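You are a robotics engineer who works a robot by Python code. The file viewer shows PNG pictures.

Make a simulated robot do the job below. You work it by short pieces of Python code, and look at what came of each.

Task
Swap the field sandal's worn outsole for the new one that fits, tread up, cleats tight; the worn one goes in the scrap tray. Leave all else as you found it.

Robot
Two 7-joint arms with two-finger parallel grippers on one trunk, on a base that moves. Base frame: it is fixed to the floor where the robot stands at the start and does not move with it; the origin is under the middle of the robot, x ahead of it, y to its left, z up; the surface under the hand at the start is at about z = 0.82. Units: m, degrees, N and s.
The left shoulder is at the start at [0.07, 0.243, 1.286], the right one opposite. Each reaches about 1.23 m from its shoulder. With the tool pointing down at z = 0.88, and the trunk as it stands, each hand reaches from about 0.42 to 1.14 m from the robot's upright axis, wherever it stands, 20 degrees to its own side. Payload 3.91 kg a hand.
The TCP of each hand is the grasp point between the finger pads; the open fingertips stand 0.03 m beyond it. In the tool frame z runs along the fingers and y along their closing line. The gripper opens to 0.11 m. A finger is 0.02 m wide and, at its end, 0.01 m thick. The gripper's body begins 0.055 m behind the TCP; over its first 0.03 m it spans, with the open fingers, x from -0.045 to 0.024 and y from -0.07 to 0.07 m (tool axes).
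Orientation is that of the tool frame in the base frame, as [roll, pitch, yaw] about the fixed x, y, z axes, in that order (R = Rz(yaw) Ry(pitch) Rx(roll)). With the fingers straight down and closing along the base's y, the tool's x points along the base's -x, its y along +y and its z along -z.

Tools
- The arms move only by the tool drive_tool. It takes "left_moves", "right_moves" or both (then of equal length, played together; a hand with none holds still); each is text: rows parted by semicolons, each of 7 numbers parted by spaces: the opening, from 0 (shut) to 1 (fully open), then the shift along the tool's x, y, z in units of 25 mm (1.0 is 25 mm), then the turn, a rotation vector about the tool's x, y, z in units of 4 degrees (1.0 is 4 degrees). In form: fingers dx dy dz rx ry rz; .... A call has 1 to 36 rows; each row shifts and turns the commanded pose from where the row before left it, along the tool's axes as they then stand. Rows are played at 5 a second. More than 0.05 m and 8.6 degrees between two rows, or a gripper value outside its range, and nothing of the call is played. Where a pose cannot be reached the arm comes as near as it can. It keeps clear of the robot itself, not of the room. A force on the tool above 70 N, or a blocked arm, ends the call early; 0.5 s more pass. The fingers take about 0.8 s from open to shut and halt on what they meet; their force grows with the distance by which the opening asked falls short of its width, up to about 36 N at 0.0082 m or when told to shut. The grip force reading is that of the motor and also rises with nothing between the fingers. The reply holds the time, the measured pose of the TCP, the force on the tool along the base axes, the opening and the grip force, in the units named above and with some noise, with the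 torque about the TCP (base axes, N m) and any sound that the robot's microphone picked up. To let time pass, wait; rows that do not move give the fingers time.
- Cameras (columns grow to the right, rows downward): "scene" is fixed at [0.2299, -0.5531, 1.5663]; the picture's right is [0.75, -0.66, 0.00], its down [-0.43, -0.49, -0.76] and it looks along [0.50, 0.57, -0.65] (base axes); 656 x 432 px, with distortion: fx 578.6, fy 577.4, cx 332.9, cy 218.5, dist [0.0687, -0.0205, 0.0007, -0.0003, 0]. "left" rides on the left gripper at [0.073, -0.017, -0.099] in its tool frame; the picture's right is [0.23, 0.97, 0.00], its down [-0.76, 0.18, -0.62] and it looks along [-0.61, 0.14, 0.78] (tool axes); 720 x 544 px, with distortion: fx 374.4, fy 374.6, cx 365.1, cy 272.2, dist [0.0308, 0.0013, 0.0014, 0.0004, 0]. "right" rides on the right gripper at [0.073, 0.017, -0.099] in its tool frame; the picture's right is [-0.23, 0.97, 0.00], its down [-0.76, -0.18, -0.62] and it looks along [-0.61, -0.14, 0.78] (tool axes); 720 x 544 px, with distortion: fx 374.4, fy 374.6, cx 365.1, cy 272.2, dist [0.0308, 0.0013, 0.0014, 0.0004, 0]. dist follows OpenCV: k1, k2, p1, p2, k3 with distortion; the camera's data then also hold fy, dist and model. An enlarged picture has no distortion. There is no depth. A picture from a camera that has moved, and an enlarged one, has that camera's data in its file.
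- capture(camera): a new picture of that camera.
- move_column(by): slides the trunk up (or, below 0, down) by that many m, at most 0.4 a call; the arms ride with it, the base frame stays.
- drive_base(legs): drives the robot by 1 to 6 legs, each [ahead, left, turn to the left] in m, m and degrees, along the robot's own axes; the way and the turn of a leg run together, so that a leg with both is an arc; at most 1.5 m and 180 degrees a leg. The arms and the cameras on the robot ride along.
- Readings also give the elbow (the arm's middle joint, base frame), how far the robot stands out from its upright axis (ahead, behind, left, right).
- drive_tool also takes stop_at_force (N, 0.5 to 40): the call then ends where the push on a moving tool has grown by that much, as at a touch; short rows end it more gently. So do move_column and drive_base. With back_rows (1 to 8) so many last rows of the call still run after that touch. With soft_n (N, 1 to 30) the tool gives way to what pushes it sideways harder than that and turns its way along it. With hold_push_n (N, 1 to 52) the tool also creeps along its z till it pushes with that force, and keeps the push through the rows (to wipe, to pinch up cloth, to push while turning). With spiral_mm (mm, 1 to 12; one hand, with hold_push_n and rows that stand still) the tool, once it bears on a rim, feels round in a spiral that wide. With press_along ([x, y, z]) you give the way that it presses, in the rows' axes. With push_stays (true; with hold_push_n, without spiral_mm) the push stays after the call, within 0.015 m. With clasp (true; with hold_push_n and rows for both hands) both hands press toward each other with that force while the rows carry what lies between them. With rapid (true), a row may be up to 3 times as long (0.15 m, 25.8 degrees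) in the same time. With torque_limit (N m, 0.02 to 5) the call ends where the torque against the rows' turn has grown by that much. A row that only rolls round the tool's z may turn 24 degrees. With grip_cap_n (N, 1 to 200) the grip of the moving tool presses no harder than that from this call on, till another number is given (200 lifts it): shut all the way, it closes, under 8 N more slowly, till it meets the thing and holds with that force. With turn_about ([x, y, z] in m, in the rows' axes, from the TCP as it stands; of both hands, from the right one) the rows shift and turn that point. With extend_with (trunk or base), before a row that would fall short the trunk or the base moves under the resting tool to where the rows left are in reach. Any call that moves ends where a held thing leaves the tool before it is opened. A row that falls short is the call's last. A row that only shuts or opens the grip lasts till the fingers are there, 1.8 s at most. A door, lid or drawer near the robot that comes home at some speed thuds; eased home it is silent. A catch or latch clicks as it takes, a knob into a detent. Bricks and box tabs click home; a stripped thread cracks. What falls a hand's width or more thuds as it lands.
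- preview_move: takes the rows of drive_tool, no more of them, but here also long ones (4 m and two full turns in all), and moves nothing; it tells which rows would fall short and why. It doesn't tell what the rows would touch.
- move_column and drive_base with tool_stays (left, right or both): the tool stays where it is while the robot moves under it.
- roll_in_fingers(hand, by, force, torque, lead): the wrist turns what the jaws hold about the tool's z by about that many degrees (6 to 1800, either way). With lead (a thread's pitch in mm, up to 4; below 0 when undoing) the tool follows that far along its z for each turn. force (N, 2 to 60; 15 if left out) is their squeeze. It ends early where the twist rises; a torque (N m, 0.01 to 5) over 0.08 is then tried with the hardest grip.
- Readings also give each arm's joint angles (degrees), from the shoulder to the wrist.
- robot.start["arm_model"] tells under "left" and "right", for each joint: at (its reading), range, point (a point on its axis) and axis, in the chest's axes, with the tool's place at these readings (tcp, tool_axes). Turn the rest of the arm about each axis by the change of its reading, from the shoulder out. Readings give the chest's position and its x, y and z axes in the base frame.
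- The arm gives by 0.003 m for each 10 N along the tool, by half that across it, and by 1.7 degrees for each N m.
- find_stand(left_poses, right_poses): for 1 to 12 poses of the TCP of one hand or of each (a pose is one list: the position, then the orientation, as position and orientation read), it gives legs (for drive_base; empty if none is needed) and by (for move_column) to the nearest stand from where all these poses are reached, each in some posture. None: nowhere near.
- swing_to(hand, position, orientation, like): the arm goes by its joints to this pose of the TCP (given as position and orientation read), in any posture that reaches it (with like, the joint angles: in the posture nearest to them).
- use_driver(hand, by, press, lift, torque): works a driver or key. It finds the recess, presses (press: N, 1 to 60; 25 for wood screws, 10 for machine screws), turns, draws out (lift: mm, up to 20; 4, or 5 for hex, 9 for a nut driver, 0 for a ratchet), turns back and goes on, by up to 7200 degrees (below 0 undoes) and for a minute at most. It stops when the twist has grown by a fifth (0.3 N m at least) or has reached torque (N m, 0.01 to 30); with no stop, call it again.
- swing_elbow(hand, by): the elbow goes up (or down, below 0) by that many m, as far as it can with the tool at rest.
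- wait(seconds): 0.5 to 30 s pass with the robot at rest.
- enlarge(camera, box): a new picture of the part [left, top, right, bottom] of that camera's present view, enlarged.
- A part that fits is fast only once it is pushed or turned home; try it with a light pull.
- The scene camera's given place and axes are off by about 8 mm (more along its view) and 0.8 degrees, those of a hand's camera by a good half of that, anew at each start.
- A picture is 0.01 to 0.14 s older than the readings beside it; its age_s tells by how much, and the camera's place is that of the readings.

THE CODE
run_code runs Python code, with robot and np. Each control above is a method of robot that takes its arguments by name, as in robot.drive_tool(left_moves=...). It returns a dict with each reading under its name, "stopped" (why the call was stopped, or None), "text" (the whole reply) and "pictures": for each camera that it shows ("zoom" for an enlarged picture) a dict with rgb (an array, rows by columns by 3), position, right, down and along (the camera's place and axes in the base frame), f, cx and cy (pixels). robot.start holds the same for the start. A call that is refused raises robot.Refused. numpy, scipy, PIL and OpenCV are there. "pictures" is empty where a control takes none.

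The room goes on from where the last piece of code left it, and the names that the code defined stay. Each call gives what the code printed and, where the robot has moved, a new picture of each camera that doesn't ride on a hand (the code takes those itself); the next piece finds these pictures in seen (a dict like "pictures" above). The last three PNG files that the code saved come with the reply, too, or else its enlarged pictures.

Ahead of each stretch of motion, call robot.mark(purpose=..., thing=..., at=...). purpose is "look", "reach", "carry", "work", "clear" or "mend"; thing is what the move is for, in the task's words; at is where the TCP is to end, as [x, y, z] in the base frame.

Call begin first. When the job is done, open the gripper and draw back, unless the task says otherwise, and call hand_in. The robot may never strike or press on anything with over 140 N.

Request:
begin()

```text
The code runs in /workdir/runs/start0.
time_s: 0.0
left_position: [0.588, 0.2541, 1.0751]
left_orientation: [180.0, -0.1, 180.0]
left_force: [-0.7, 0.2, 0.0]
left_moment: [0.0, -0.02, -0.02]
left_gripper_width: 0.1102
left_grasp_force: 0.1
left_joint angles: [56.1, 56.1, -52.5, 129.9, 80.5, -107.7, 66.2]
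left_elbow: [0.3526, 0.676, 1.1231]
right_position: [0.7566, -0.3707, 1.0697]
right_orientation: [179.9, -0.1, 179.9]
right_force: [-0.5, 0.6, 0.5]
right_moment: [0.02, 0.02, -0.02]
right_gripper_width: 0.1103
right_grasp_force: 0.1
right_joint angles: [55.9, 53.5, -46.6, 105.7, -106.0, 108.6, -138.1]
right_elbow: [0.3674, -0.6624, 1.116]
trunk travel left (down, up): [-0.731, 0.209]
robot x, y, heading: [-0.0026, -0.0017, -0.1]
stands out: [0.821, 0.27, 0.766, 0.761]
chest position: [0.0117, 0.0001, 1.2856]
chest axes: [[1.0, 0.0, -0.0085], [0.0, 1.0, 0.0003], [0.0085, -0.0003, 1.0]]
at 0 s; pictures: scene
```

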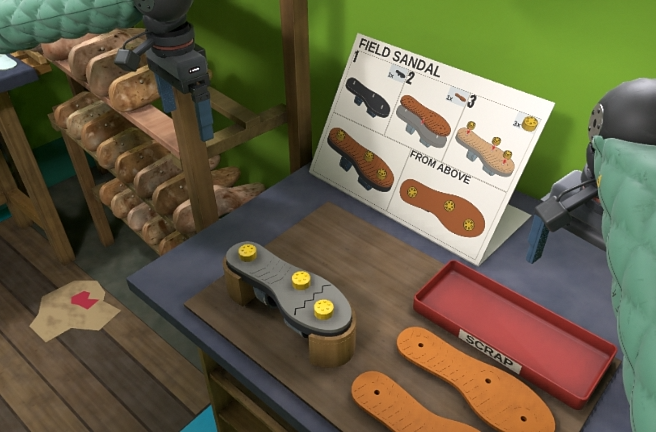

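```python
from PIL import Image
import json
def save(p,name):
    Image.fromarray(np.asarray(p['rgb']).astype(np.uint8)).save(name)
print({k:v for k,v in robot.start.items() if k not in('pictures','text')})
r=robot.enlarge(camera='scene',box=[300,20,570,270]); save(r['pictures']['zoom'],'a.png')
r=robot.enlarge(camera='scene',box=[205,225,385,375]); save(r['pictures']['zoom'],'b.png')
r=robot.enlarge(camera='scene',box=[330,250,630,432]); save(r['pictures']['zoom'],'c.png')
print({k:(v if k!='rgb' else v.shape) for k,v in r['pictures']['zoom'].items()})
```

```text
{'stopped': None, 'time_s': 0.0, 'left_position': [0.588, 0.2541, 1.0751], 'left_orientation': [180.0, -0.1, 180.0], 'left_force': [-0.7, 0.2, 0.0], 'left_moment': [0.0, -0.02, -0.02], 'left_gripper_width': 0.1102, 'left_grasp_force': 0.1, 'left_joint angles': [56.1, 56.1, -52.5, 129.9, 80.5, -107.7, 66.2], 'left_elbow': [0.3526, 0.676, 1.1231], 'right_position': [0.7566, -0.3707, 1.0697], 'right_orientation': [179.9, -0.1, 179.9], 'right_force': [-0.5, 0.6, 0.5], 'right_moment': [0.02, 0.02, -0.02], 'right_gripper_width': 0.1103, 'right_grasp_force': 0.1, 'right_joint angles': [55.9, 53.5, -46.6, 105.7, -106.0, 108.6, -138.1], 'right_elbow': [0.3674, -0.6624, 1.116], 'trunk travel left (down, up)': [-0.731, 0.209], 'robot x, y, heading': [-0.0026, -0.0017, -0.1], 'stands out': [0.821, 0.27, 0.766, 0.761], 'chest position': [0.0117, 0.0001, 1.2856], 'chest axes': [[1.0, 0.0, -0.0085], [0.0, 1.0, 0.0003], [0.0085, -0.0003, 1.0]], 'arm_model': {'left': {'at': [56.11, 56.09, -52.46, 129.9, 80.55, -107.66, 66.17], 'range': [[-66.0, 170.0], [-23.0, 147.0], [-147.0, 147.0], [2.0, 144.0], [-164.0, 164.0], [-115.0, 115.0], [-172.0, 172.0]], 'point': [[0.059, 0.1563, 0.0012], [0.059, 0.2429, 0.0012], [0.1346, 0.3775,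 -0.0487], [0.3437, 0.6753, -0.1596], [0.4388, 0.5491, -0.1154], [0.5678, 0.2532, -0.0103], [0.5686, 0.2532, -0.0653]], 'axis': [[0.0, -1.0, 0.0003], [0.5505, 0.0003, 0.8348], [-0.4657, -0.8298, 0.3074], [-0.0143, -0.3402, -0.9402], [-0.38, 0.8716, -0.3096], [-0.9147, -0.4039, -0.0146], [-0.016, 0.0001, 0.9999]], 'slides': [False, False, False, False, False, False, False], 'tcp': [0.5708, 0.2532, -0.2003], 'tool_axes': [[-0.9999, 0.0001, -0.016], [0.0001, 1.0, -0.0001], [0.016, -0.0001, -0.9999]]}, 'right': {'at': [55.94, 53.5, -46.57, 105.68, -105.97, 108.58, -138.12], 'range': [[-66.0, 170.0], [-23.0, 147.0], [-147.0, 147.0], [2.0, 144.0], [-164.0, 164.0], [-115.0, 115.0], [-172.0, 172.0]], 'point': [[0.059, -0.1555, 0.0013], [0.059, -0.2421, 0.0013], [0.1394, -0.3725, -0.052], [0.3592, -0.6608, -0.1672], [0.4975, -0.5841, -0.1238], [0.7352, -0.3691, -0.012], [0.7361, -0.3691, -0.067]], 'axis': [[0.0, -1.0, 0.0003], [-0.553, -0.0003, -0.8332], [0.4956, -0.804, -0.3287], [-0.0588, -0.4086, 0.9108], [0.7003, 0.6333, 0.3293], [-0.6677, 0.7443, -0.0113], [0.0159, -0.0009, -0.9999]], 'slides': [False, False, False, False, False, False, False], 'tcp': [0.7383, -0.3693, -0.202], 'tool_axes': [[-0.9999, -0.0004, -0.0159], [-0.0003, 1.0, -0.0009], [0.0159, -0.0009, -0.9999]]}}}
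{'position': array([ 0.2299, -0.5531,  1.5663]), 'right': array([ 0.7534, -0.6575,  0.    ]), 'down': array([-0.4269, -0.4892, -0.7605]), 'along': array([ 0.5   ,  0.573 , -0.6493]), 'f': 1285.1, 'cx': 6.3, 'cy': -49.2, 'age_s': 0.025, 'rgb': (437, 656, 3)}
at 0 s; pictures: a.png, b.png, c.png
```

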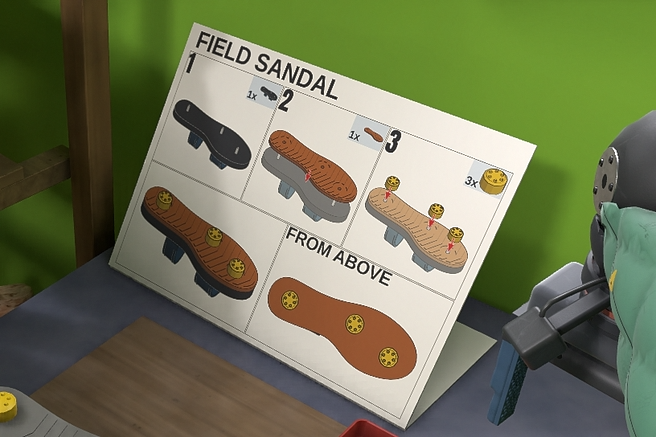

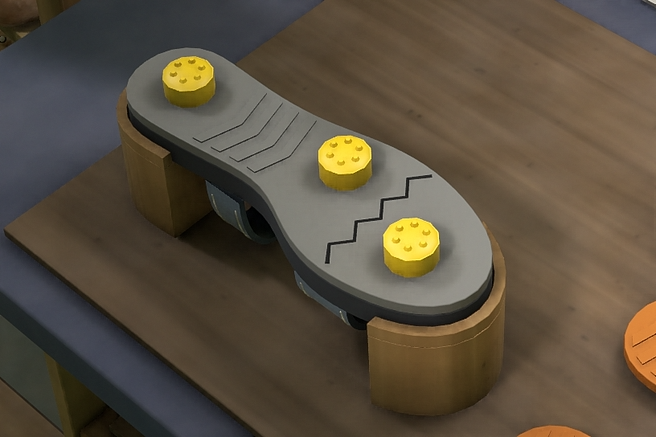

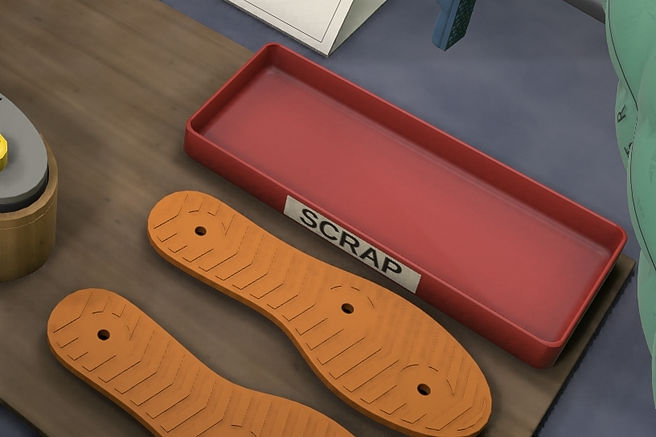

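```python
L0=robot.capture(camera='left')['pictures']['left']; save(L0,'l.png')
R0=robot.capture(camera='right')['pictures']['right']; save(R0,'r.png')
S0=robot.capture(camera='scene')['pictures']['scene']
for p in (L0,R0,S0): print({k:(v if k!='rgb' else v.shape) for k,v in p.items()})
```

```text
{'position': array([0.5148, 0.2345, 1.1738]), 'right': array([-2.292e-01,  9.734e-01,  3.000e-04]), 'down': array([0.762 , 0.1792, 0.6223]), 'along': array([ 0.6057,  0.1428, -0.7827]), 'f': 374.4, 'cx': 365.1, 'cy': 272.2, 'fy': 374.6, 'dist': array([0.0308, 0.0013, 0.0014, 0.0004, 0.    ]), 'model': 'radial', 'age_s': 0.044, 'rgb': (544, 720, 3)}
{'position': array([ 0.6841, -0.3523,  1.169 ]), 'right': array([2.282e-01, 9.736e-01, 2.000e-04]), 'down': array([ 0.7616, -0.1785,  0.623 ]), 'along': array([ 0.6066, -0.142 , -0.7823]), 'f': 374.4, 'cx': 365.1, 'cy': 272.2, 'fy': 374.6, 'dist': array([0.0308, 0.0013, 0.0014, 0.0004, 0.    ]), 'model': 'radial', 'age_s': 0.016, 'rgb': (544, 720, 3)}
{'position': array([ 0.2299, -0.5531,  1.5663]), 'right': array([ 0.7534, -0.6575,  0.    ]), 'down': array([-0.4269, -0.4892, -0.7605]), 'along': array([ 0.5   ,  0.573 , -0.6493]), 'f': 578.6, 'cx': 332.9, 'cy': 218.5, 'fy': 577.4, 'dist': array([ 0.0687, -0.0205,  0.0007, -0.0003,  0.    ]), 'model': 'radial', 'age_s': 0.025, 'rgb': (432, 656, 3)}
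at 0 s; pictures: l.png, r.png
```

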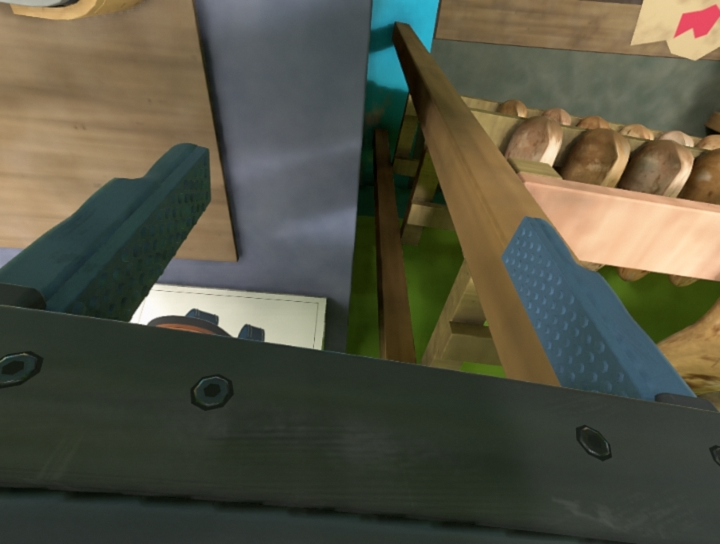

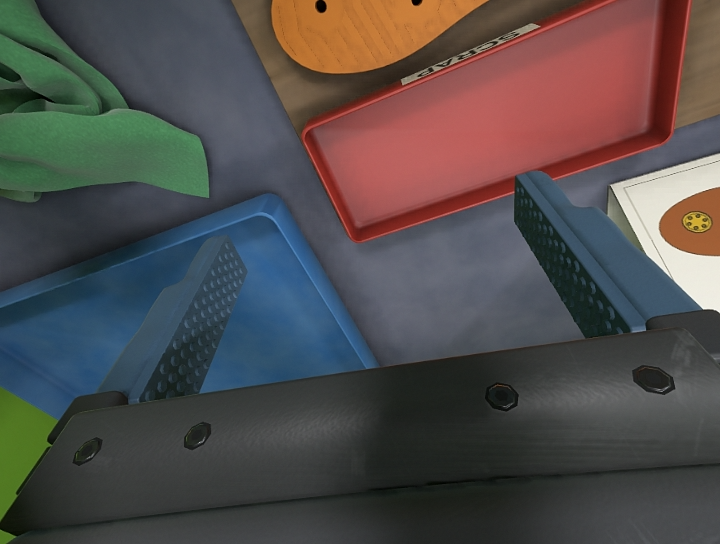

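```python
import cv2
from scipy.spatial.transform import Rotation as Rot
def ray(p,u,v):
    f=p['f']; fy=p.get('fy',f)
    if 'dist' in p and p['dist'] is not None:
        K=np.array([[f,0,p['cx']],[0,fy,p['cy']],[0,0,1]])
        x,y=cv2.undistortPoints(np.array([[[u,v]]],float),K,np.asarray(p['dist'],float))[0,0]
    else:
        x,y=(u-p['cx'])/f,(v-p['cy'])/fy
    d=np.asarray(p['right'])*x+np.asarray(p['down'])*y+np.asarray(p['along'])
    return np.asarray(p['position'],float),d/np.linalg.norm(d)
def hit(p,u,v,z):
    o,d=ray(p,u,v); return o+d*(z-o[2])/d[2]
def proj(p,P):
    P=np.atleast_2d(np.asarray(P,float))-np.asarray(p['position'])
    c=np.stack([P@np.asarray(p['right']),P@np.asarray(p['down']),P@np.asarray(p['along'])],1)
    f=p['f']; fy=p.get('fy',f)
    K=np.array([[f,0,p['cx']],[0,fy,p['cy']],[0,0,1]])
    D=np.asarray(p['dist'],float) if 'dist' in p else np.zeros(5)
    return cv2.projectPoints(c,np.zeros(3),np.zeros(3),K,D)[0][:,0]
def tri(rays):
    A=np.zeros((3,3));b=np.zeros(3)
    for o,d in rays:
        M=np.eye(3)-np.outer(d,d);A+=M;b+=M@o
    P=np.linalg.solve(A,b)
    return P,[float(np.linalg.norm(np.cross(P-o,d))) for o,d in rays]
def zoom(cam,box,name=None):
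    p=robot.enlarge(camera=cam,box=box)['pictures']['zoom']
    if name: save(p,name)
    return p
np.set_printoptions(precision=4,suppress=True)
Z1=zoom('scene',[335,55,455,135],'a.png')
Z2=zoom('scene',[435,100,555,180],'b.png')
Z3=zoom('scene',[385,160,505,240],'c.png')
```

```text
at 0 s; pictures: a.png, b.png, c.png
```

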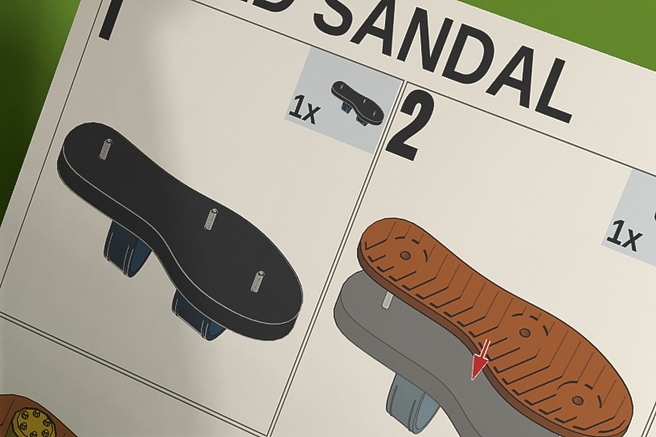

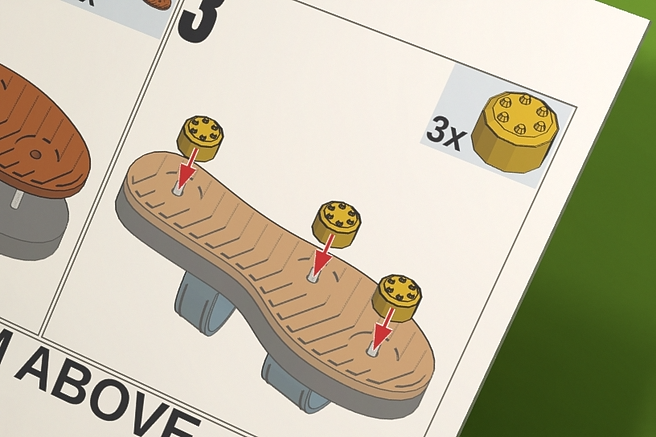

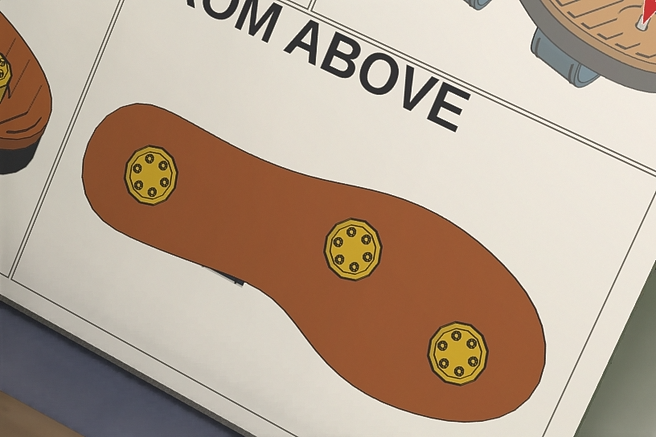

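```python
ZA=zoom('scene',[210,230,320,303],'a.png')
ZB=zoom('scene',[265,265,375,338],'b.png')
ZC=zoom('scene',[340,290,560,432],'c.png')
```

```text
at 0 s; pictures: a.png, b.png, c.png
```

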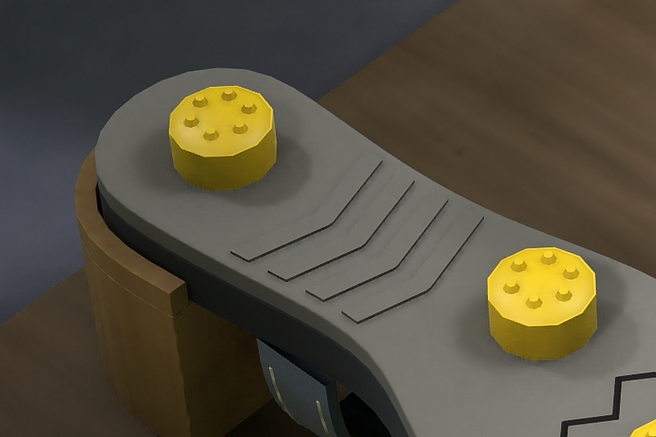

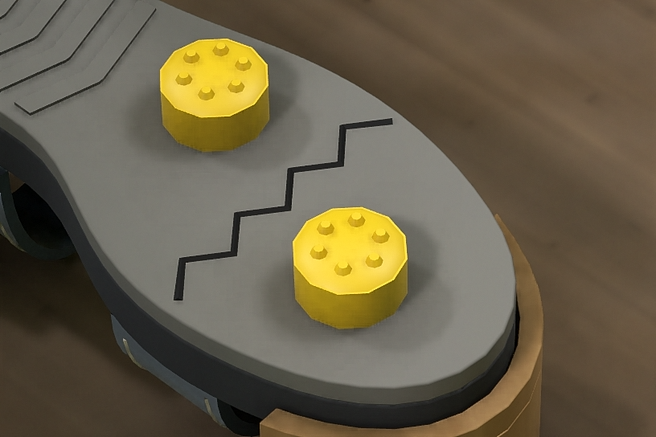

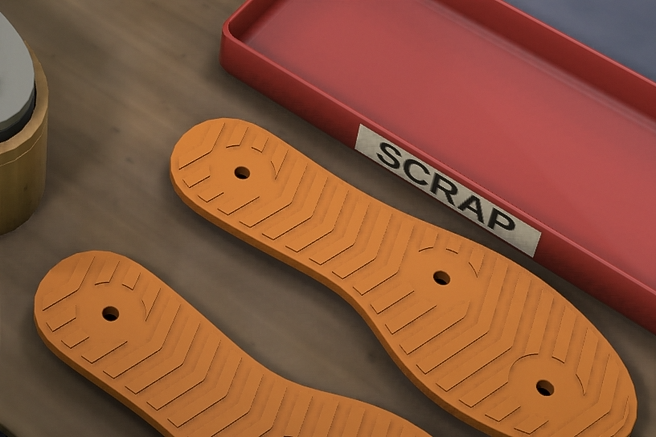

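```python
RZ1=zoom('right',[260,0,500,180],'a.png')
ZD=zoom('scene',[500,320,656,432],'b.png')
LZ1=zoom('left',[0,0,260,196],'c.png')
```

```text
at 0 s; pictures: a.png, b.png, c.png
```

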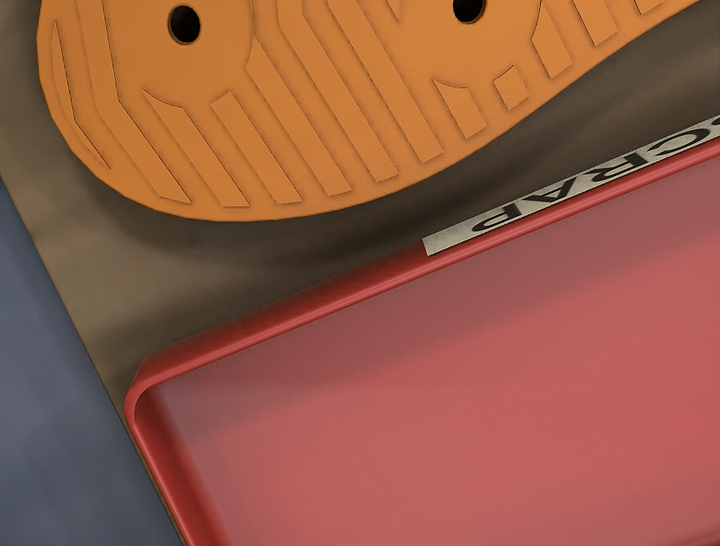

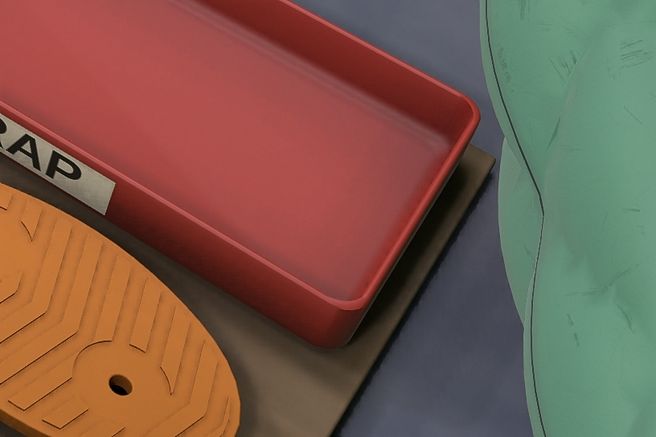

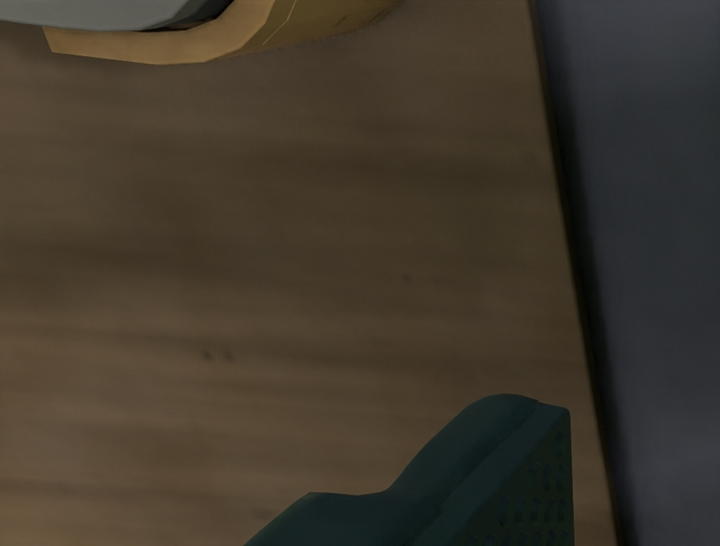

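```python
print('toe hole',tri([ray(ZC,545,387),ray(RZ1,184,24)]))
print('mid hole',tri([ray(ZC,441,277),ray(RZ1,470,7)]))
print('label top',tri([ray(ZD,115,183),ray(RZ1,427,255)]))
print('label bot',tri([ray(ZD,106,214),ray(RZ1,423,239)]))
print('tray',tri([ray(ZD,476,108),ray(R0,357,240)]))
print('board corner',tri([ray(S0,329,202),ray(L0,237,260)]))
print('sheet corner',tri([ray(S0,309,174),ray(L0,327,298)]))
print('sheet corner2',tri([ray(S0,479,266),ray(R0,610,184)]))
for z in (0.89,0.90,0.91,0.92):
    print(z,hit(ZA,221,119,z),hit(ZA,541,285,z),hit(ZB,350,249,z))
for z in (0.83,0.84):
    print(z,hit(ZC,241,172,z),hit(ZC,441,277,z),hit(ZC,545,387,z),hit(ZC,110,313,z))
for uv in [(184,305),(329,202),(128,275),(619,361),(333,366),(240,306)]: print(uv,hit(S0,*uv,0.825))
```

```text
toe hole (array([ 0.6998, -0.3938,  0.8474]), [0.0079853777740891, 0.007985377774089177])
mid hole (array([ 0.7101, -0.3283,  0.8523]), [0.0070941567460559496, 0.007094156746056024])
label top (array([ 0.758 , -0.3474,  0.8619]), [0.007858643263666388, 0.007858643263666372])
label bot (array([ 0.7586, -0.3474,  0.8422]), [0.00826880915452453, 0.008268809154524492])
tray (array([ 0.9044, -0.4163,  0.8394]), [0.008944900633879874, 0.00894490063388007])
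board corner (array([0.8214, 0.1463, 0.8172]), [0.010782032656806717, 0.01078203265680651])
sheet corner (array([0.8665, 0.2634, 0.8041]), [0.008275376733888557, 0.008275376733888307])
sheet corner2 (array([ 0.8566, -0.1977,  0.8881]), [0.00446096899020546, 0.004460968990205442])
0.89 [0.5878 0.0774 0.89  ] [ 0.6156 -0.0326  0.89  ] [ 0.6039 -0.1031  0.89  ]
0.9 [0.5826 0.0681 0.9   ] [ 0.6099 -0.0403  0.9   ] [ 0.5984 -0.1098  0.9   ]
0.91 [0.5773 0.0587 0.91  ] [ 0.6042 -0.048   0.91  ] [ 0.5929 -0.1164  0.91  ]
0.92 [0.572  0.0494 0.92  ] [ 0.5985 -0.0557  0.92  ] [ 0.5873 -0.1231  0.92  ]
0.83 [ 0.7002 -0.221   0.83  ] [ 0.7271 -0.3284  0.83  ] [ 0.7155 -0.397   0.83  ] [ 0.5907 -0.236   0.83  ]
0.84 [ 0.6938 -0.2255  0.84  ] [ 0.7204 -0.3314  0.84  ] [ 0.7089 -0.3991  0.84  ] [ 0.5858 -0.2403  0.84  ]
(184, 305) [0.4669 0.0967 0.825 ]
(329, 202) [0.8289 0.1455 0.825 ]
(128, 275) [0.4291 0.2224 0.825 ]
(619, 361) [ 0.9081 -0.4328  0.825 ]
(333, 366) [ 0.5744 -0.1585  0.825 ]
(240, 306) [0.5355 0.0332 0.825 ]
at 0 s; pictures: none, as the robot has not moved
```

```python
print('post foot',hit(L0,402,25,0),'post2',hit(L0,381,130,0))
print('table edge',hit(L0,370,10,0.81),hit(L0,348,345,0.81))
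ZE=zoom('scene',[0,0,330,220],'a.png')
ZF=zoom('scene',[130,60,250,150],'b.png')
ZG=zoom('scene',[500,180,620,270],'c.png')
for s in (1,-1):
  for x in (.01,-.01):
    print(proj(ZF,[0.588+x,0.2541+s*0.055,1.0751-0.03]),proj(ZG,[0.7566+x,-0.3707+s*0.055,1.0697-0.03]))
```

```text
post foot [0.5997 0.3534 0.    ] post2 [0.8694 0.3684 0.    ]
table edge [0.5375 0.2439 0.81  ] [0.9346 0.3077 0.81  ]
[[215.2995 262.9165]] [[171.6134 395.8528]]
[[165.1278 281.7962]] [[126.6282 431.3996]]
[[376.0181 388.5247]] [[556.7854 637.2814]]
[[324.198  409.9971]] [[513.3096 679.742 ]]
at 0 s; pictures: a.png, b.png, c.png
```

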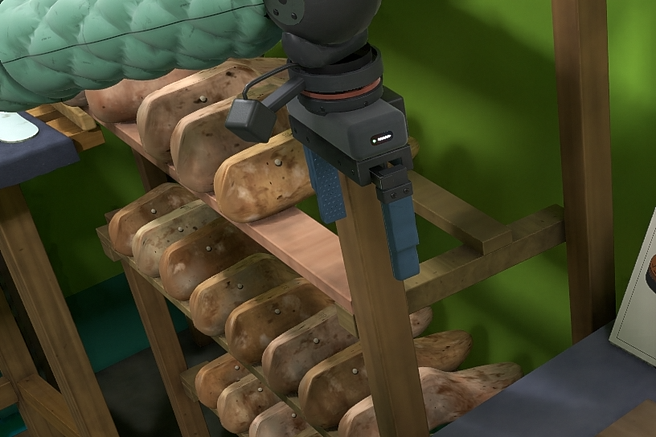

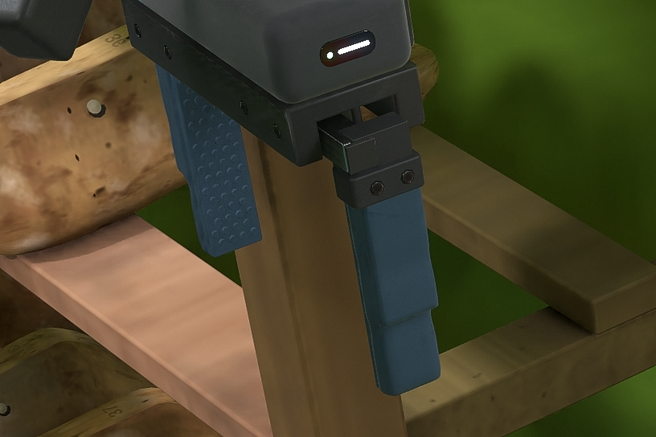

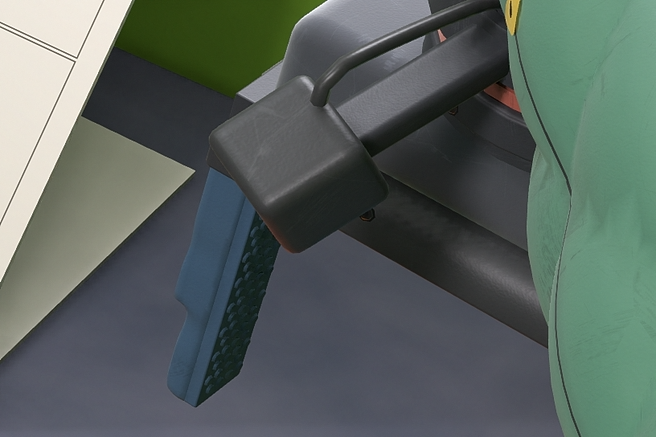

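```python
from scipy.optimize import least_squares
def Rm(o): return Rot.from_euler('xyz',o,degrees=True).as_matrix()
def down(yaw): return Rm([180,0,yaw])
def corr(p,c):
    q=dict(p); Rc=np.stack([p['right'],p['down'],p['along']],1)
    u,s,vt=np.linalg.svd(Rc); Rc=u@vt
    Rn=Rc@Rot.from_rotvec(c[3:6]).as_matrix()
    q['position']=np.asarray(p['position'])+Rc@c[:3]; q['right'],q['down'],q['along']=Rn.T
    return q
known=[(ZF,(261,240),[0.598,0.3091,1.0451]),(ZF,(212,257),[0.578,0.3091,1.0451]),(ZF,(375,384),[0.578,0.1991,1.0451]),
       (ZG,(238,374),[0.7666,-0.3157,1.0397]),(ZG,(195,407),[0.7466,-0.3157,1.0397])]
pairs=[(ZC,(545,387),RZ1,(184,24)),(ZC,(441,277),RZ1,(470,7)),(ZD,(115,183),RZ1,(427,255)),(ZD,(106,214),RZ1,(423,239)),(S0,(329,202),L0,(237,260)),(S0,(309,174),L0,(327,298))]
def res(c):
    r=list(c[:3]/0.008)+list(c[3:]/0.012)
    for p,uv,P in known:
        o,d=ray(corr(p,c),*uv); r+=list(np.cross(np.array(P)-o,d)/0.001)
    for p,uv,q,uw in pairs:
        o,d=ray(corr(p,c),*uv); o2,d2=ray(q,*uw); n=np.cross(d,d2); r.append((o-o2)@n/np.linalg.norm(n)/0.006)
    return r
cs=least_squares(res,np.zeros(6)).x; print(cs,np.round(res(cs),1))
for p,uv,q,uw in pairs: print(tri([ray(corr(p,cs),*uv),ray(q,*uw)]))
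for z in (0.89,0.90,0.91):
    print(z,hit(corr(ZA,cs),221,119,z),hit(corr(ZA,cs),541,285,z),hit(corr(ZB,cs),350,249,z))
# post edges
def bear(p,uv):
    o,d=ray(p,*uv); return o[:2],d[:2]/np.linalg.norm(d[:2])
for a in [(240,280),(270,290),(400,420)]:
    for b in [(452,222),(520,200)]:
        o,d=bear(corr(ZF,cs),a);o2,d2=bear(L0,b); t=np.linalg.solve(np.stack([d,-d2],1),o2-o); print(a,b,o+d*t[0])

def smooth(n):
    t=np.linspace(0,1,n+1); return 0.5*(t)+0.5*(t*t*(3-2*t))
def mkrows(p0,R0,wps,R1=None,g0=1,g1=None,step=0.035,rstep=6.5,n=None,blend=0.03,rspan=(0,1),gspan=(0,1)):
    if R1 is None: R1=R0
    if g1 is None: g1=g0
    pts=[np.array(p0,float)]+[np.array(w,float) for w in wps]
    dense=[pts[0]]
    for i in range(1,len(pts)-1):
        a,b,c=pts[i-1],pts[i],pts[i+1]
        la,lc=np.linalg.norm(b-a),np.linalg.norm(c-b)
        s=b+(a-b)/la*min(blend,la*0.5); e=b+(c-b)/lc*min(blend,lc*0.5)
        for t in np.linspace(0,1,12): dense.append((1-t)**2*s+2*t*(1-t)*b+t*t*e)
    dense.append(pts[-1]); dense=np.array(dense)
    L=np.r_[0,np.cumsum(np.linalg.norm(np.diff(dense,axis=0),axis=1))]
    rv=Rot.from_matrix(R0.T@R1).as_rotvec()
    if n is None: n=int(max(1,np.ceil(L[-1]/step),np.ceil(np.degrees(np.linalg.norm(rv))/rstep/(rspan[1]-rspan[0]))))
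    s=smooth(n); rows=[]; pp,Rp=pts[0],R0
    for k in s[1:]:
        p=np.array([np.interp(k*L[-1],L,dense[:,j]) for j in range(3)])
        kr=np.clip((k-rspan[0])/(rspan[1]-rspan[0]),0,1); kg=np.clip((k-gspan[0])/(gspan[1]-gspan[0]),0,1)
        R=R0@Rot.from_rotvec(rv*kr).as_matrix()
        d=Rp.T@(p-pp)/0.025; w=np.degrees(Rot.from_matrix(Rp.T@R).as_rotvec())/4
        rows.append([g0+(g1-g0)*kg,*d,*w]); pp,Rp=p,R
    return rows
def txt(rows): return '; '.join(' '.join('%.4f'%x for x in r) for r in rows)
st=dict(robot.start)
def pose(h='right'): return np.array(st[h+'_position'],float),Rm(st[h+'_orientation'])
def upd(r,show=True):
    for k,v in r.items():
        if k!='pictures': st[k]=v
    if show: print(r['text'])
    return r
p,R=pose()
print(robot.preview_move(right_moves=txt(mkrows(p,R,[[0.585,-0.11,1.05],[0.57,0.07,1.0],[0.57,0.07,0.93]],down(90),rspan=(0,0.6))))['text'])
```

```text
[-0.0086  0.0026  0.0048 -0.0054 -0.0091 -0.    ] [-1.1  0.3  0.6 -0.5 -0.8 -0.  -0.3  0.4  0.5  0.2 -0.   0.1  0.2 -0.5
 -0.6 -0.1  0.5  0.1  0.  -0.4 -0.1 -0.1 -0.2 -0.  -0.2 -0.5  0.4]
(array([ 0.6968, -0.3886,  0.8308]), [0.00021379696961688145, 0.00021379696961699318])
(array([ 0.7098, -0.3197,  0.8278]), [0.0004649355827788359, 0.0004649355827790475])
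(array([ 0.7601, -0.3395,  0.8379]), [0.00013695255851424432, 0.00013695255851421133])
(array([ 0.7606, -0.3394,  0.8177]), [0.0005576934450836407, 0.0005576934450834695])
(array([0.8054, 0.1489, 0.8221]), [0.001531318303691675, 0.0015313183036918048])
(array([0.8461, 0.2618, 0.8126]), [0.0010564432340080176, 0.0010564432340082154])
0.89 [0.5687 0.0793 0.89  ] [ 0.5968 -0.0294  0.89  ] [ 0.5858 -0.099   0.89  ]
0.9 [0.5636 0.07   0.9   ] [ 0.5913 -0.0371  0.9   ] [ 0.5804 -0.1057  0.9   ]
0.91 [0.5585 0.0607 0.91  ] [ 0.5857 -0.0448  0.91  ] [ 0.575  -0.1123  0.91  ]
(240, 280) (452, 222) [0.574  0.2797]
(240, 280) (520, 200) [0.6122 0.3701]
(270, 290) (452, 222) [0.5891 0.2913]
(270, 290) (520, 200) [0.6407 0.4098]
(400, 420) (452, 222) [0.6541 0.3409]
(400, 420) (520, 200) [0.784  0.6094]
every row is in reach
at 0 s; pictures: scene
```

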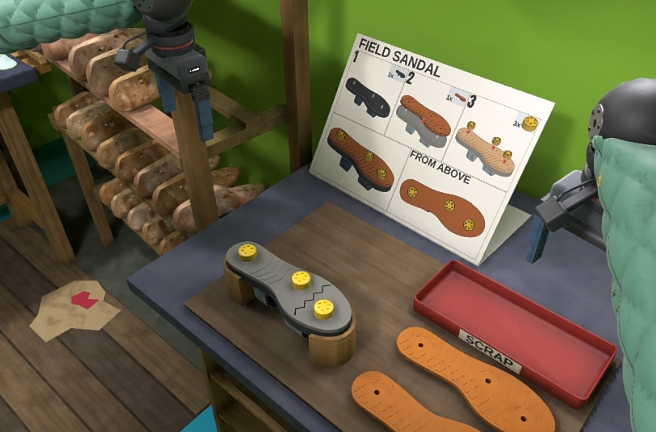

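```python
shots={}
def shot(name,cam='right',png=None):
    r=robot.capture(camera=cam); p=r['pictures'][cam]; shots[name]=p
    if png: save(p,png)
    return p
RF1=zoom('right',[150,210,290,316]); RF2=zoom('right',[480,150,620,256])
def go(wps,R1=None,g=None,show=True,kw={},**k):
    global G
    p,R=pose()
    g1=G if g is None else g
    rows=mkrows(p,R,wps,R1,G,g1,**k); G=g1
    return upd(robot.drive_tool(right_moves=txt(rows),**kw),show)
G=1.0
robot.mark(purpose='reach',thing='toe cleat',at=[0.582,-0.09,1.03])
go([[0.582,-0.09,1.03]],down(90),g=0.5)
P1=shot('P1',png='r.png')
```

```text
time_s: 4.1
left_position: [0.5885, 0.2541, 1.0761]
left_orientation: [180.0, -0.1, 180.0]
left_force: [0.0, 0.2, -0.7]
left_moment: [-0.02, 0.01, 0.0]
left_gripper_width: 0.1102
left_grasp_force: 0.1
left_joint angles: [56.1, 56.0, -52.5, 129.9, 80.6, -107.7, 66.2]
left_elbow: [0.3566, 0.675, 1.1217]
right_position: [0.5808, -0.0884, 1.0314]
right_orientation: [179.9, 0.3, 90.0]
right_force: [0.0, 0.1, 0.2]
right_moment: [-0.01, 0.02, -0.03]
right_gripper_width: 0.0542
right_grasp_force: 0.0
right_joint angles: [67.6, 41.1, -72.7, 127.7, -102.7, 101.9, -7.1]
right_elbow: [0.4725, -0.5693, 1.1335]
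right joints allow a turn about the tool's z of: [180.0, -160.0]
trunk travel left (down, up): [-0.731, 0.209]
robot x, y, heading: [-0.0026, -0.0017, -0.1]
stands out: [0.649, 0.27, 0.768, 0.658]
chest position: [0.0106, 0.0023, 1.2855]
chest axes: [[1.0, 0.0001, -0.0085], [-0.0001, 1.0, -0.0011], [0.0085, 0.0011, 1.0]]
at 4 s; pictures: scene, r.png
```

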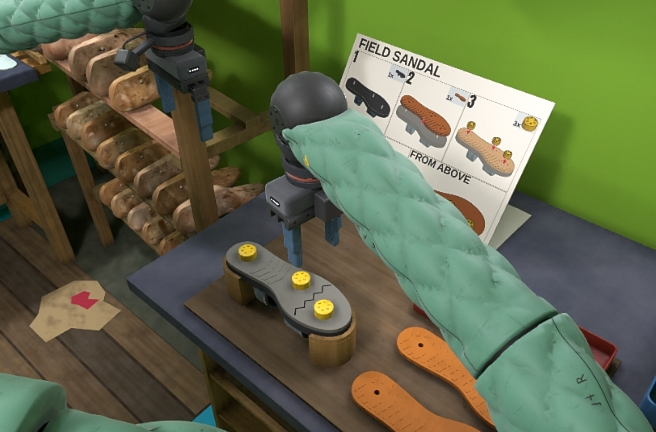

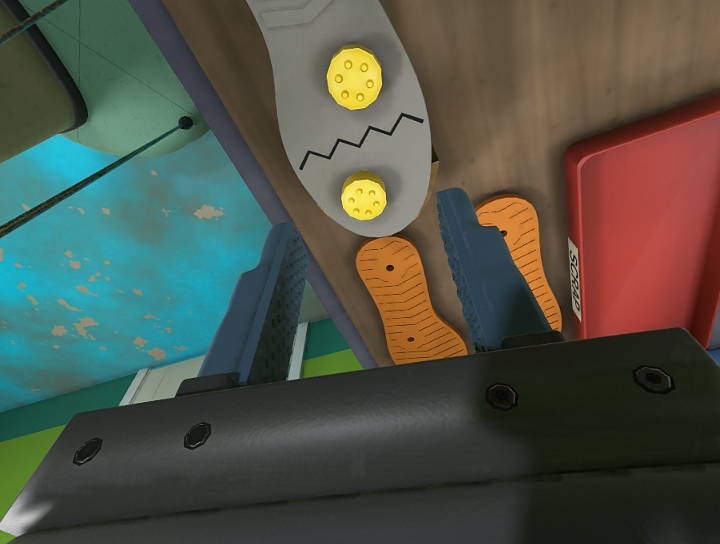

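```python
P1a=zoom('right',[250,30,510,226],'a.png')
P1b=zoom('right',[340,185,600,381],'b.png')
S1a=zoom('scene',[255,200,375,280],'c.png')
pose1=pose()
```

```text
at 4 s; pictures: a.png, b.png, c.png
```

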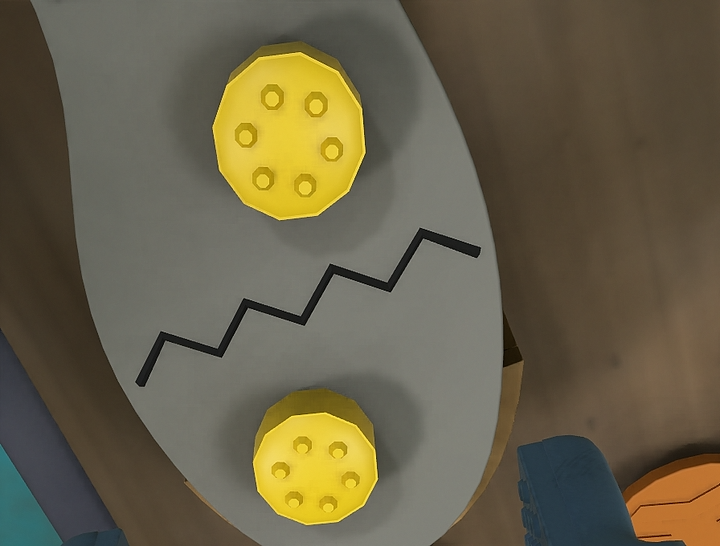

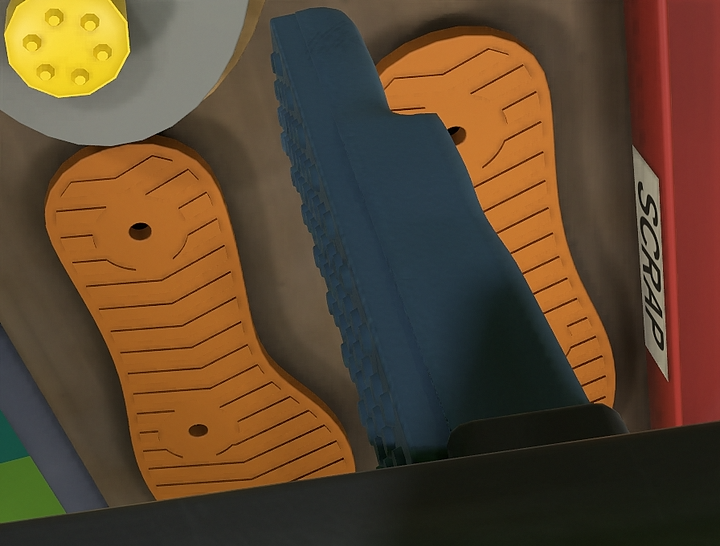

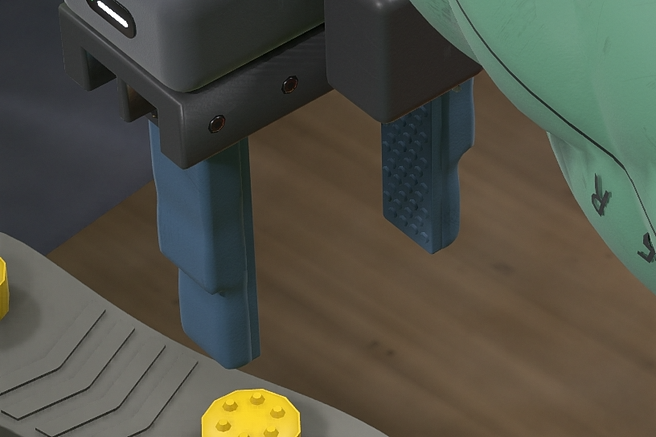

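```python
obs=[]  # (cam, shotid, pic, uv, name)
def add(cam,sid,p,d):
    for k,uv in d.items(): obs.append((cam,sid,{a:b for a,b in p.items() if a!='rgb'},uv,k))
zz1=[(178,299),(181,262),(235,252),(238,215),(288,207),(290,171),(341,163),(343,127),(392,121)]
zz2=[(140,384),(163,336),(219,352),(246,302),(303,320),(332,268),(389,287),(422,233),(479,252)]
add('s','S',ZB,{f'z{i}':u for i,u in enumerate(zz1)}); add('r','P1',P1a,{f'z{i}':u for i,u in enumerate(zz2)})
add('s','S',ZB,{'cm':(214,78),'ct':(350,250)}); add('r','P1',P1a,{'cm':(289,137.5),'ct':(315,469.5)})
add('s','S',ZC,{'Bh':(110,313),'Ah':(241,172),'Am':(441,277),'At':(545,387),'l1':(360,124),'l2':(354,149),'l3':(541,233),'l4':(533,256)})
add('r','P1',P1b,{'Bh':(140,231),'Ah':(455,135),'l2':(633,145),'l1':(659,179),'l4':(645,346),'l3':(668,381)})
add('r','R0',RZ1,{'At':(184,24),'Am':(470,7),'l3':(427,255),'l4':(423,239)})
kn=[({a:b for a,b in p.items() if a!='rgb'},uv,P) for p,uv,P in known]
p,R=pose1
for uv,t in [((383,217),(0.01,0.0271,0.03)),((433,253),(-0.01,0.0271,0.03)),((259,357),(-0.01,-0.0271,0.03))]:
    kn.append((S1a,uv,p+R@np.array(t)))
def camR(p):
    u,s,vt=np.linalg.svd(np.stack([p['right'],p['down'],p['along']],1)); return u@vt
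def BA():
    global cs,cr,PT,SC
    names=[n for n in sorted({o[4] for o in obs}) if len({o[1] for o in obs if o[4]==n})>1]
    sids=sorted({o[1] for o in obs if o[0]=='r'})
    O=[]
    for cam,sid,p,uv,n in obs:
        if n in names:
            o,d=ray(p,*uv); Rc=camR(p); O.append((cam,sid,o,Rc,Rc.T@d,names.index(n)))
    K=[]
    for p,uv,P in kn:
        o,d=ray(p,*uv); Rc=camR(p); K.append((o,Rc,Rc.T@d,np.array(P)))
    P0=np.array([tri([(o[2],o[3]@o[4]) for o in O if o[5]==i])[0] for i in range(len(names))])
    ns=len(sids)
    def f(x):
        cs,cr=x[:6],x[6:12]; sc=x[12:12+6*ns].reshape(-1,6); P=x[12+6*ns:].reshape(-1,3)
        r=[cs[:3]/0.008,cs[3:]/0.012,cr[:3]/0.004,cr[3:]/0.006,(sc[:,:3]/0.0003).ravel(),(sc[:,3:]/0.001).ravel()]
        C={'S':(cs[:3],Rot.from_rotvec(cs[3:]).as_matrix())}
        for s,c in zip(sids,sc): C[s]=((cr+c)[:3],Rot.from_rotvec((cr+c)[3:]).as_matrix())
        for o,Rc,d,Q in K:
            t,M=C['S']; q=M.T@(Rc.T@(Q-o)-t); r.append((q[:2]-d[:2]/d[2]*q[2])/0.001)
        for cam,sid,o,Rc,d,i in O:
            t,M=C[sid]; q=M.T@(Rc.T@(P[i]-o)-t); r.append((q[:2]/q[2]-d[:2]/d[2])/(0.0005 if cam=='s' else 0.0012))
        return np.concatenate(r)
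    s=least_squares(f,np.r_[np.zeros(12+6*ns),P0.ravel()],x_scale=0.001)
    sd=np.sqrt(np.diag(np.linalg.inv(s.jac.T@s.jac)))
    cs,cr=s.x[:6],s.x[6:12]; PT=dict(zip(names,s.x[12+6*ns:].reshape(-1,3))); SC=dict(zip(sids,s.x[12:12+6*ns].reshape(-1,6)))
    print('rms',np.sqrt(np.mean(s.fun**2)),'max',np.abs(s.fun).max()); print('cs',cs,sd[:6]); print('cr',cr,sd[6:12])
    for n,e in zip(names,sd[12+6*ns:].reshape(-1,3)): print(n,PT[n],e)
BA()
ch=hit(corr(ZA,cs),221,120,(PT['cm'][2]+PT['ct'][2])/2); print('ch',ch)
def pat(a,b,c):
    a,b,c=a[:2],b[:2],c[:2]; u=(c-a)/np.linalg.norm(c-a); return np.linalg.norm(c-a),(b-a)@u,u[0]*(b-a)[1]-u[1]*(b-a)[0],np.degrees(np.arctan2(u[1],u[0]))
print(pat(ch,PT['cm'],PT['ct']),pat(PT['Ah'],PT['Am'],PT['At']))
print('Bm',hit(corr(P1b,cr),198,430,PT['Bh'][2]))
print('cleat dia',np.linalg.norm(hit(corr(P1a,cr),213,127,PT['cm'][2])-hit(corr(P1a,cr),366,150,PT['cm'][2])))
```

```text
rms 0.4328076793322414 max 1.6799797832622752
cs [-0.006   0.0046  0.0073 -0.0026 -0.0118 -0.0011] [0.0031 0.0041 0.0016 0.0049 0.0034 0.0026]
cr [-0.0007 -0.0037 -0.0004  0.0036 -0.0018 -0.0101] [0.0011 0.0019 0.0014 0.0046 0.0037 0.0035]
Ah [ 0.6761 -0.2185  0.8406] [0.0006 0.0007 0.0015]
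Am [ 0.7033 -0.3226  0.8398] [0.0008 0.0007 0.0017]
At [ 0.6915 -0.3894  0.8411] [0.0009 0.0009 0.0016]
Bh [ 0.5695 -0.2342  0.8415] [0.0008 0.0007 0.0013]
cm [ 0.5816 -0.0515  0.9186] [0.0006 0.0008 0.0011]
ct [ 0.5711 -0.118   0.9188] [0.0006 0.0008 0.0011]
l1 [ 0.737  -0.2424  0.8513] [0.0007 0.0007 0.0016]
l2 [ 0.7368 -0.2423  0.8314] [0.0007 0.0007 0.0017]
l3 [ 0.7516 -0.3417  0.8508] [0.0007 0.0007 0.0017]
l4 [ 0.7515 -0.3416  0.8319] [0.0007 0.0008 0.0017]
z0 [ 0.5362 -0.0948  0.907 ] [0.0007 0.0009 0.0011]
z1 [ 0.5444 -0.0857  0.9063] [0.0007 0.0009 0.0011]
z2 [ 0.5556 -0.0918  0.9068] [0.0007 0.0008 0.0011]
z3 [ 0.5641 -0.0827  0.9063] [0.0007 0.0008 0.0011]
z4 [ 0.575  -0.089   0.9066] [0.0006 0.0008 0.0011]
z5 [ 0.5834 -0.0798  0.9062] [0.0006 0.0008 0.0011]
z6 [ 0.5943 -0.0863  0.9065] [0.0006 0.0008 0.0011]
z7 [ 0.6028 -0.0771  0.9063] [0.0006 0.0008 0.0011]
z8 [ 0.6137 -0.0835  0.9061] [0.0006 0.0007 0.0012]
ch [0.5547 0.0526 0.9187]
(np.float64(0.17138401111697654), np.float64(0.10619124577415878), np.float64(0.016833728799961027), np.float64(-84.52474905245356)) (np.float64(0.1716661778892554), np.float64(0.10617561611139298), np.float64(0.017749377124709774), np.float64(-84.82866802935892))
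Bm [ 0.5735 -0.3409  0.8415]
cleat dia 0.028163004868043587
at 4 s; pictures: none, as the robot has not moved
```

```python
def brief(r=None):
    r=r or st
    print({k.replace('right_',''):r.get(k) for k in ('stopped','time_s','right_position','right_orientation','right_force','right_moment','right_gripper_width','right_grasp_force','right_joint angles','right_elbow')})
    std=('time_s','left_','right_position','right_orientation','right_force:','right_moment','right_gripper','right_grasp','right_joint','right_elbow','trunk','robot x','stands','chest','right joints')
    for l in r['text'].split('\n'):
        if not l.startswith(std): print('  >>',l)
robot.mark(purpose='reach',thing='toe cleat',at=[0.5711,-0.118,0.9385])
go([[0.5711,-0.118,0.966]],down(90),g=0.42,show=False,step=0.02); brief()
P2=shot('P2',png='r.png'); pose2=pose()
P2a=zoom('right',[220,50,520,276],'a.png')
S2a=zoom('scene',[265,255,385,335],'c.png')
```

```text
{'stopped': None, 'time_s': 5.4, 'position': [0.57, -0.1189, 0.9663], 'orientation': [-179.8, -0.3, 89.9], 'force': [0.9, 0.1, 0.5], 'moment': [-0.03, -0.01, 0.01], 'gripper_width': 0.0476, 'grasp_force': 0.1, 'joint angles': [62.6, 45.4, -75.2, 128.4, -108.5, 97.1, -10.7], 'elbow': [0.4355, -0.6037, 1.1065]}
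at 5 s; pictures: scene, r.png, a.png, c.png
```

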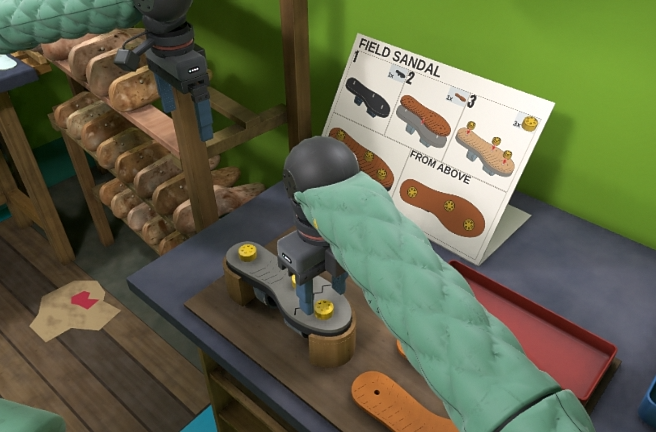

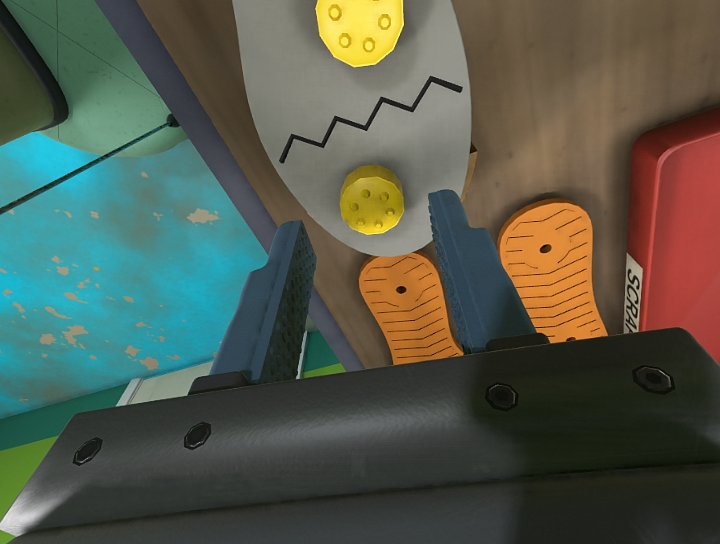

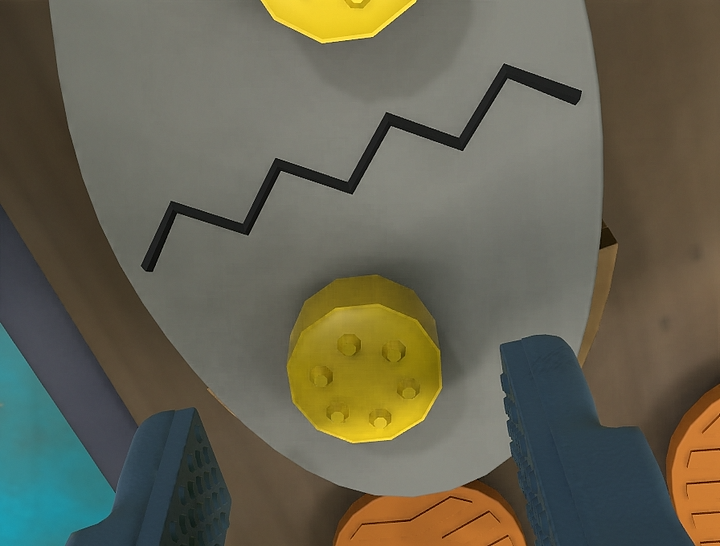

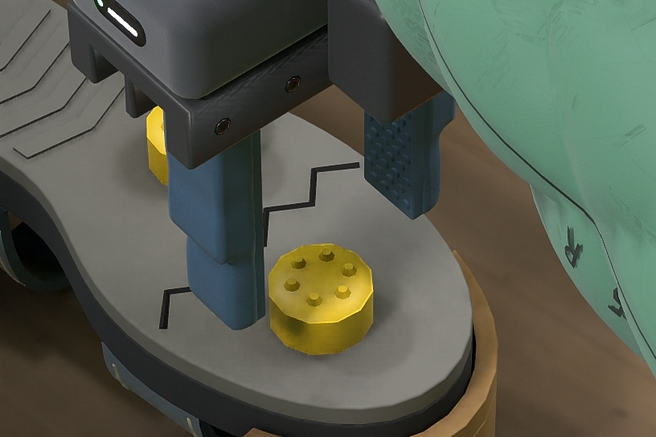

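```python
def blob(p,uv,rad=14,thr=None):
    im=np.asarray(p['rgb']).astype(float)[...,0]
    u,v=int(round(uv[0])),int(round(uv[1])); u0,v0=max(u-rad,0),max(v-rad,0); sub=im[v0:v+rad+1,u0:u+rad+1]
    t=thr or np.median(sub)*0.72
    n,lab,stt,cen=cv2.connectedComponentsWithStats((sub<t).astype(np.uint8))
    i=1+np.argmax(stt[1:,4]); return (cen[i][0]+u0,cen[i][1]+v0)
zz3=[(147,268),(175,206),(245,228),(280,163),(349,186),(390,118),(460,143),(507,70),(579,96)]
add('r','P2',P2a,{f'z{i}':u for i,u in enumerate(zz3)}); add('r','P2',P2a,{'ct':(364.5,376)})
add('r','P2',P2,{'Bh':(401,289.5),'Ah':(545.5,248.5)})
p,R=pose2
for uv,t in [((364,178),(0.01,0.0238,0.03)),((414,219),(-0.01,0.0238,0.03)),((265,317),(-0.01,-0.0238,0.03))]:
    kn.append((S2a,uv,p+R@np.array(t)))
BA()
for t in [(0.01,0.0238,0.03),(0.01,-0.0238,0.03),(-0.01,-0.0238,0.03)]: print(proj(corr(P2a,cr),p+R@np.array(t)),proj(P2a,p+R@np.array(t)))
```

```text
rms 0.5016783013226409 max 1.5967238906531078
cs [-0.0067  0.0064  0.0078 -0.0003 -0.0109 -0.0027] [0.0029 0.0037 0.0015 0.0044 0.0033 0.0023]
cr [-0.0022 -0.0035  0.0002  0.0045  0.0021 -0.0062] [0.0008 0.0016 0.001  0.0039 0.0028 0.003 ]
Ah [ 0.6761 -0.2185  0.8415] [0.0005 0.0006 0.0012]
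Am [ 0.7036 -0.3225  0.8406] [0.0007 0.0007 0.0015]
At [ 0.6918 -0.3891  0.8419] [0.0007 0.0008 0.0014]
Bh [ 0.57   -0.2341  0.8418] [0.0006 0.0007 0.0011]
cm [ 0.5817 -0.0518  0.9191] [0.0006 0.0007 0.001 ]
ct [ 0.5712 -0.1181  0.9192] [0.0005 0.0007 0.001 ]
l1 [ 0.7371 -0.2424  0.8525] [0.0006 0.0006 0.0013]
l2 [ 0.7369 -0.2424  0.8326] [0.0006 0.0006 0.0014]
l3 [ 0.7516 -0.3416  0.8521] [0.0006 0.0007 0.0014]
l4 [ 0.7515 -0.3415  0.8332] [0.0006 0.0007 0.0015]
z0 [ 0.5366 -0.0949  0.9071] [0.0006 0.0008 0.001 ]
z1 [ 0.5449 -0.0858  0.9064] [0.0006 0.0008 0.001 ]
z2 [ 0.5558 -0.0919  0.9071] [0.0006 0.0007 0.001 ]
z3 [ 0.5645 -0.0829  0.9066] [0.0006 0.0007 0.001 ]
z4 [ 0.5751 -0.0891  0.907 ] [0.0005 0.0007 0.001 ]
z5 [ 0.5837 -0.0801  0.9066] [0.0005 0.0007 0.001 ]
z6 [ 0.5943 -0.0864  0.9069] [0.0005 0.0007 0.001 ]
z7 [ 0.603  -0.0773  0.9068] [0.0005 0.0007 0.0011]
z8 [ 0.6138 -0.0836  0.9066] [0.0005 0.0007 0.0011]
[[492.6005 346.6518]] [[478.7799 319.0125]]
[[196.8719 406.4126]] [[184.3365 381.7485]]
[[233.9344 504.2598]] [[223.0605 480.9336]]
at 5 s; pictures: none, as the robot has not moved
```

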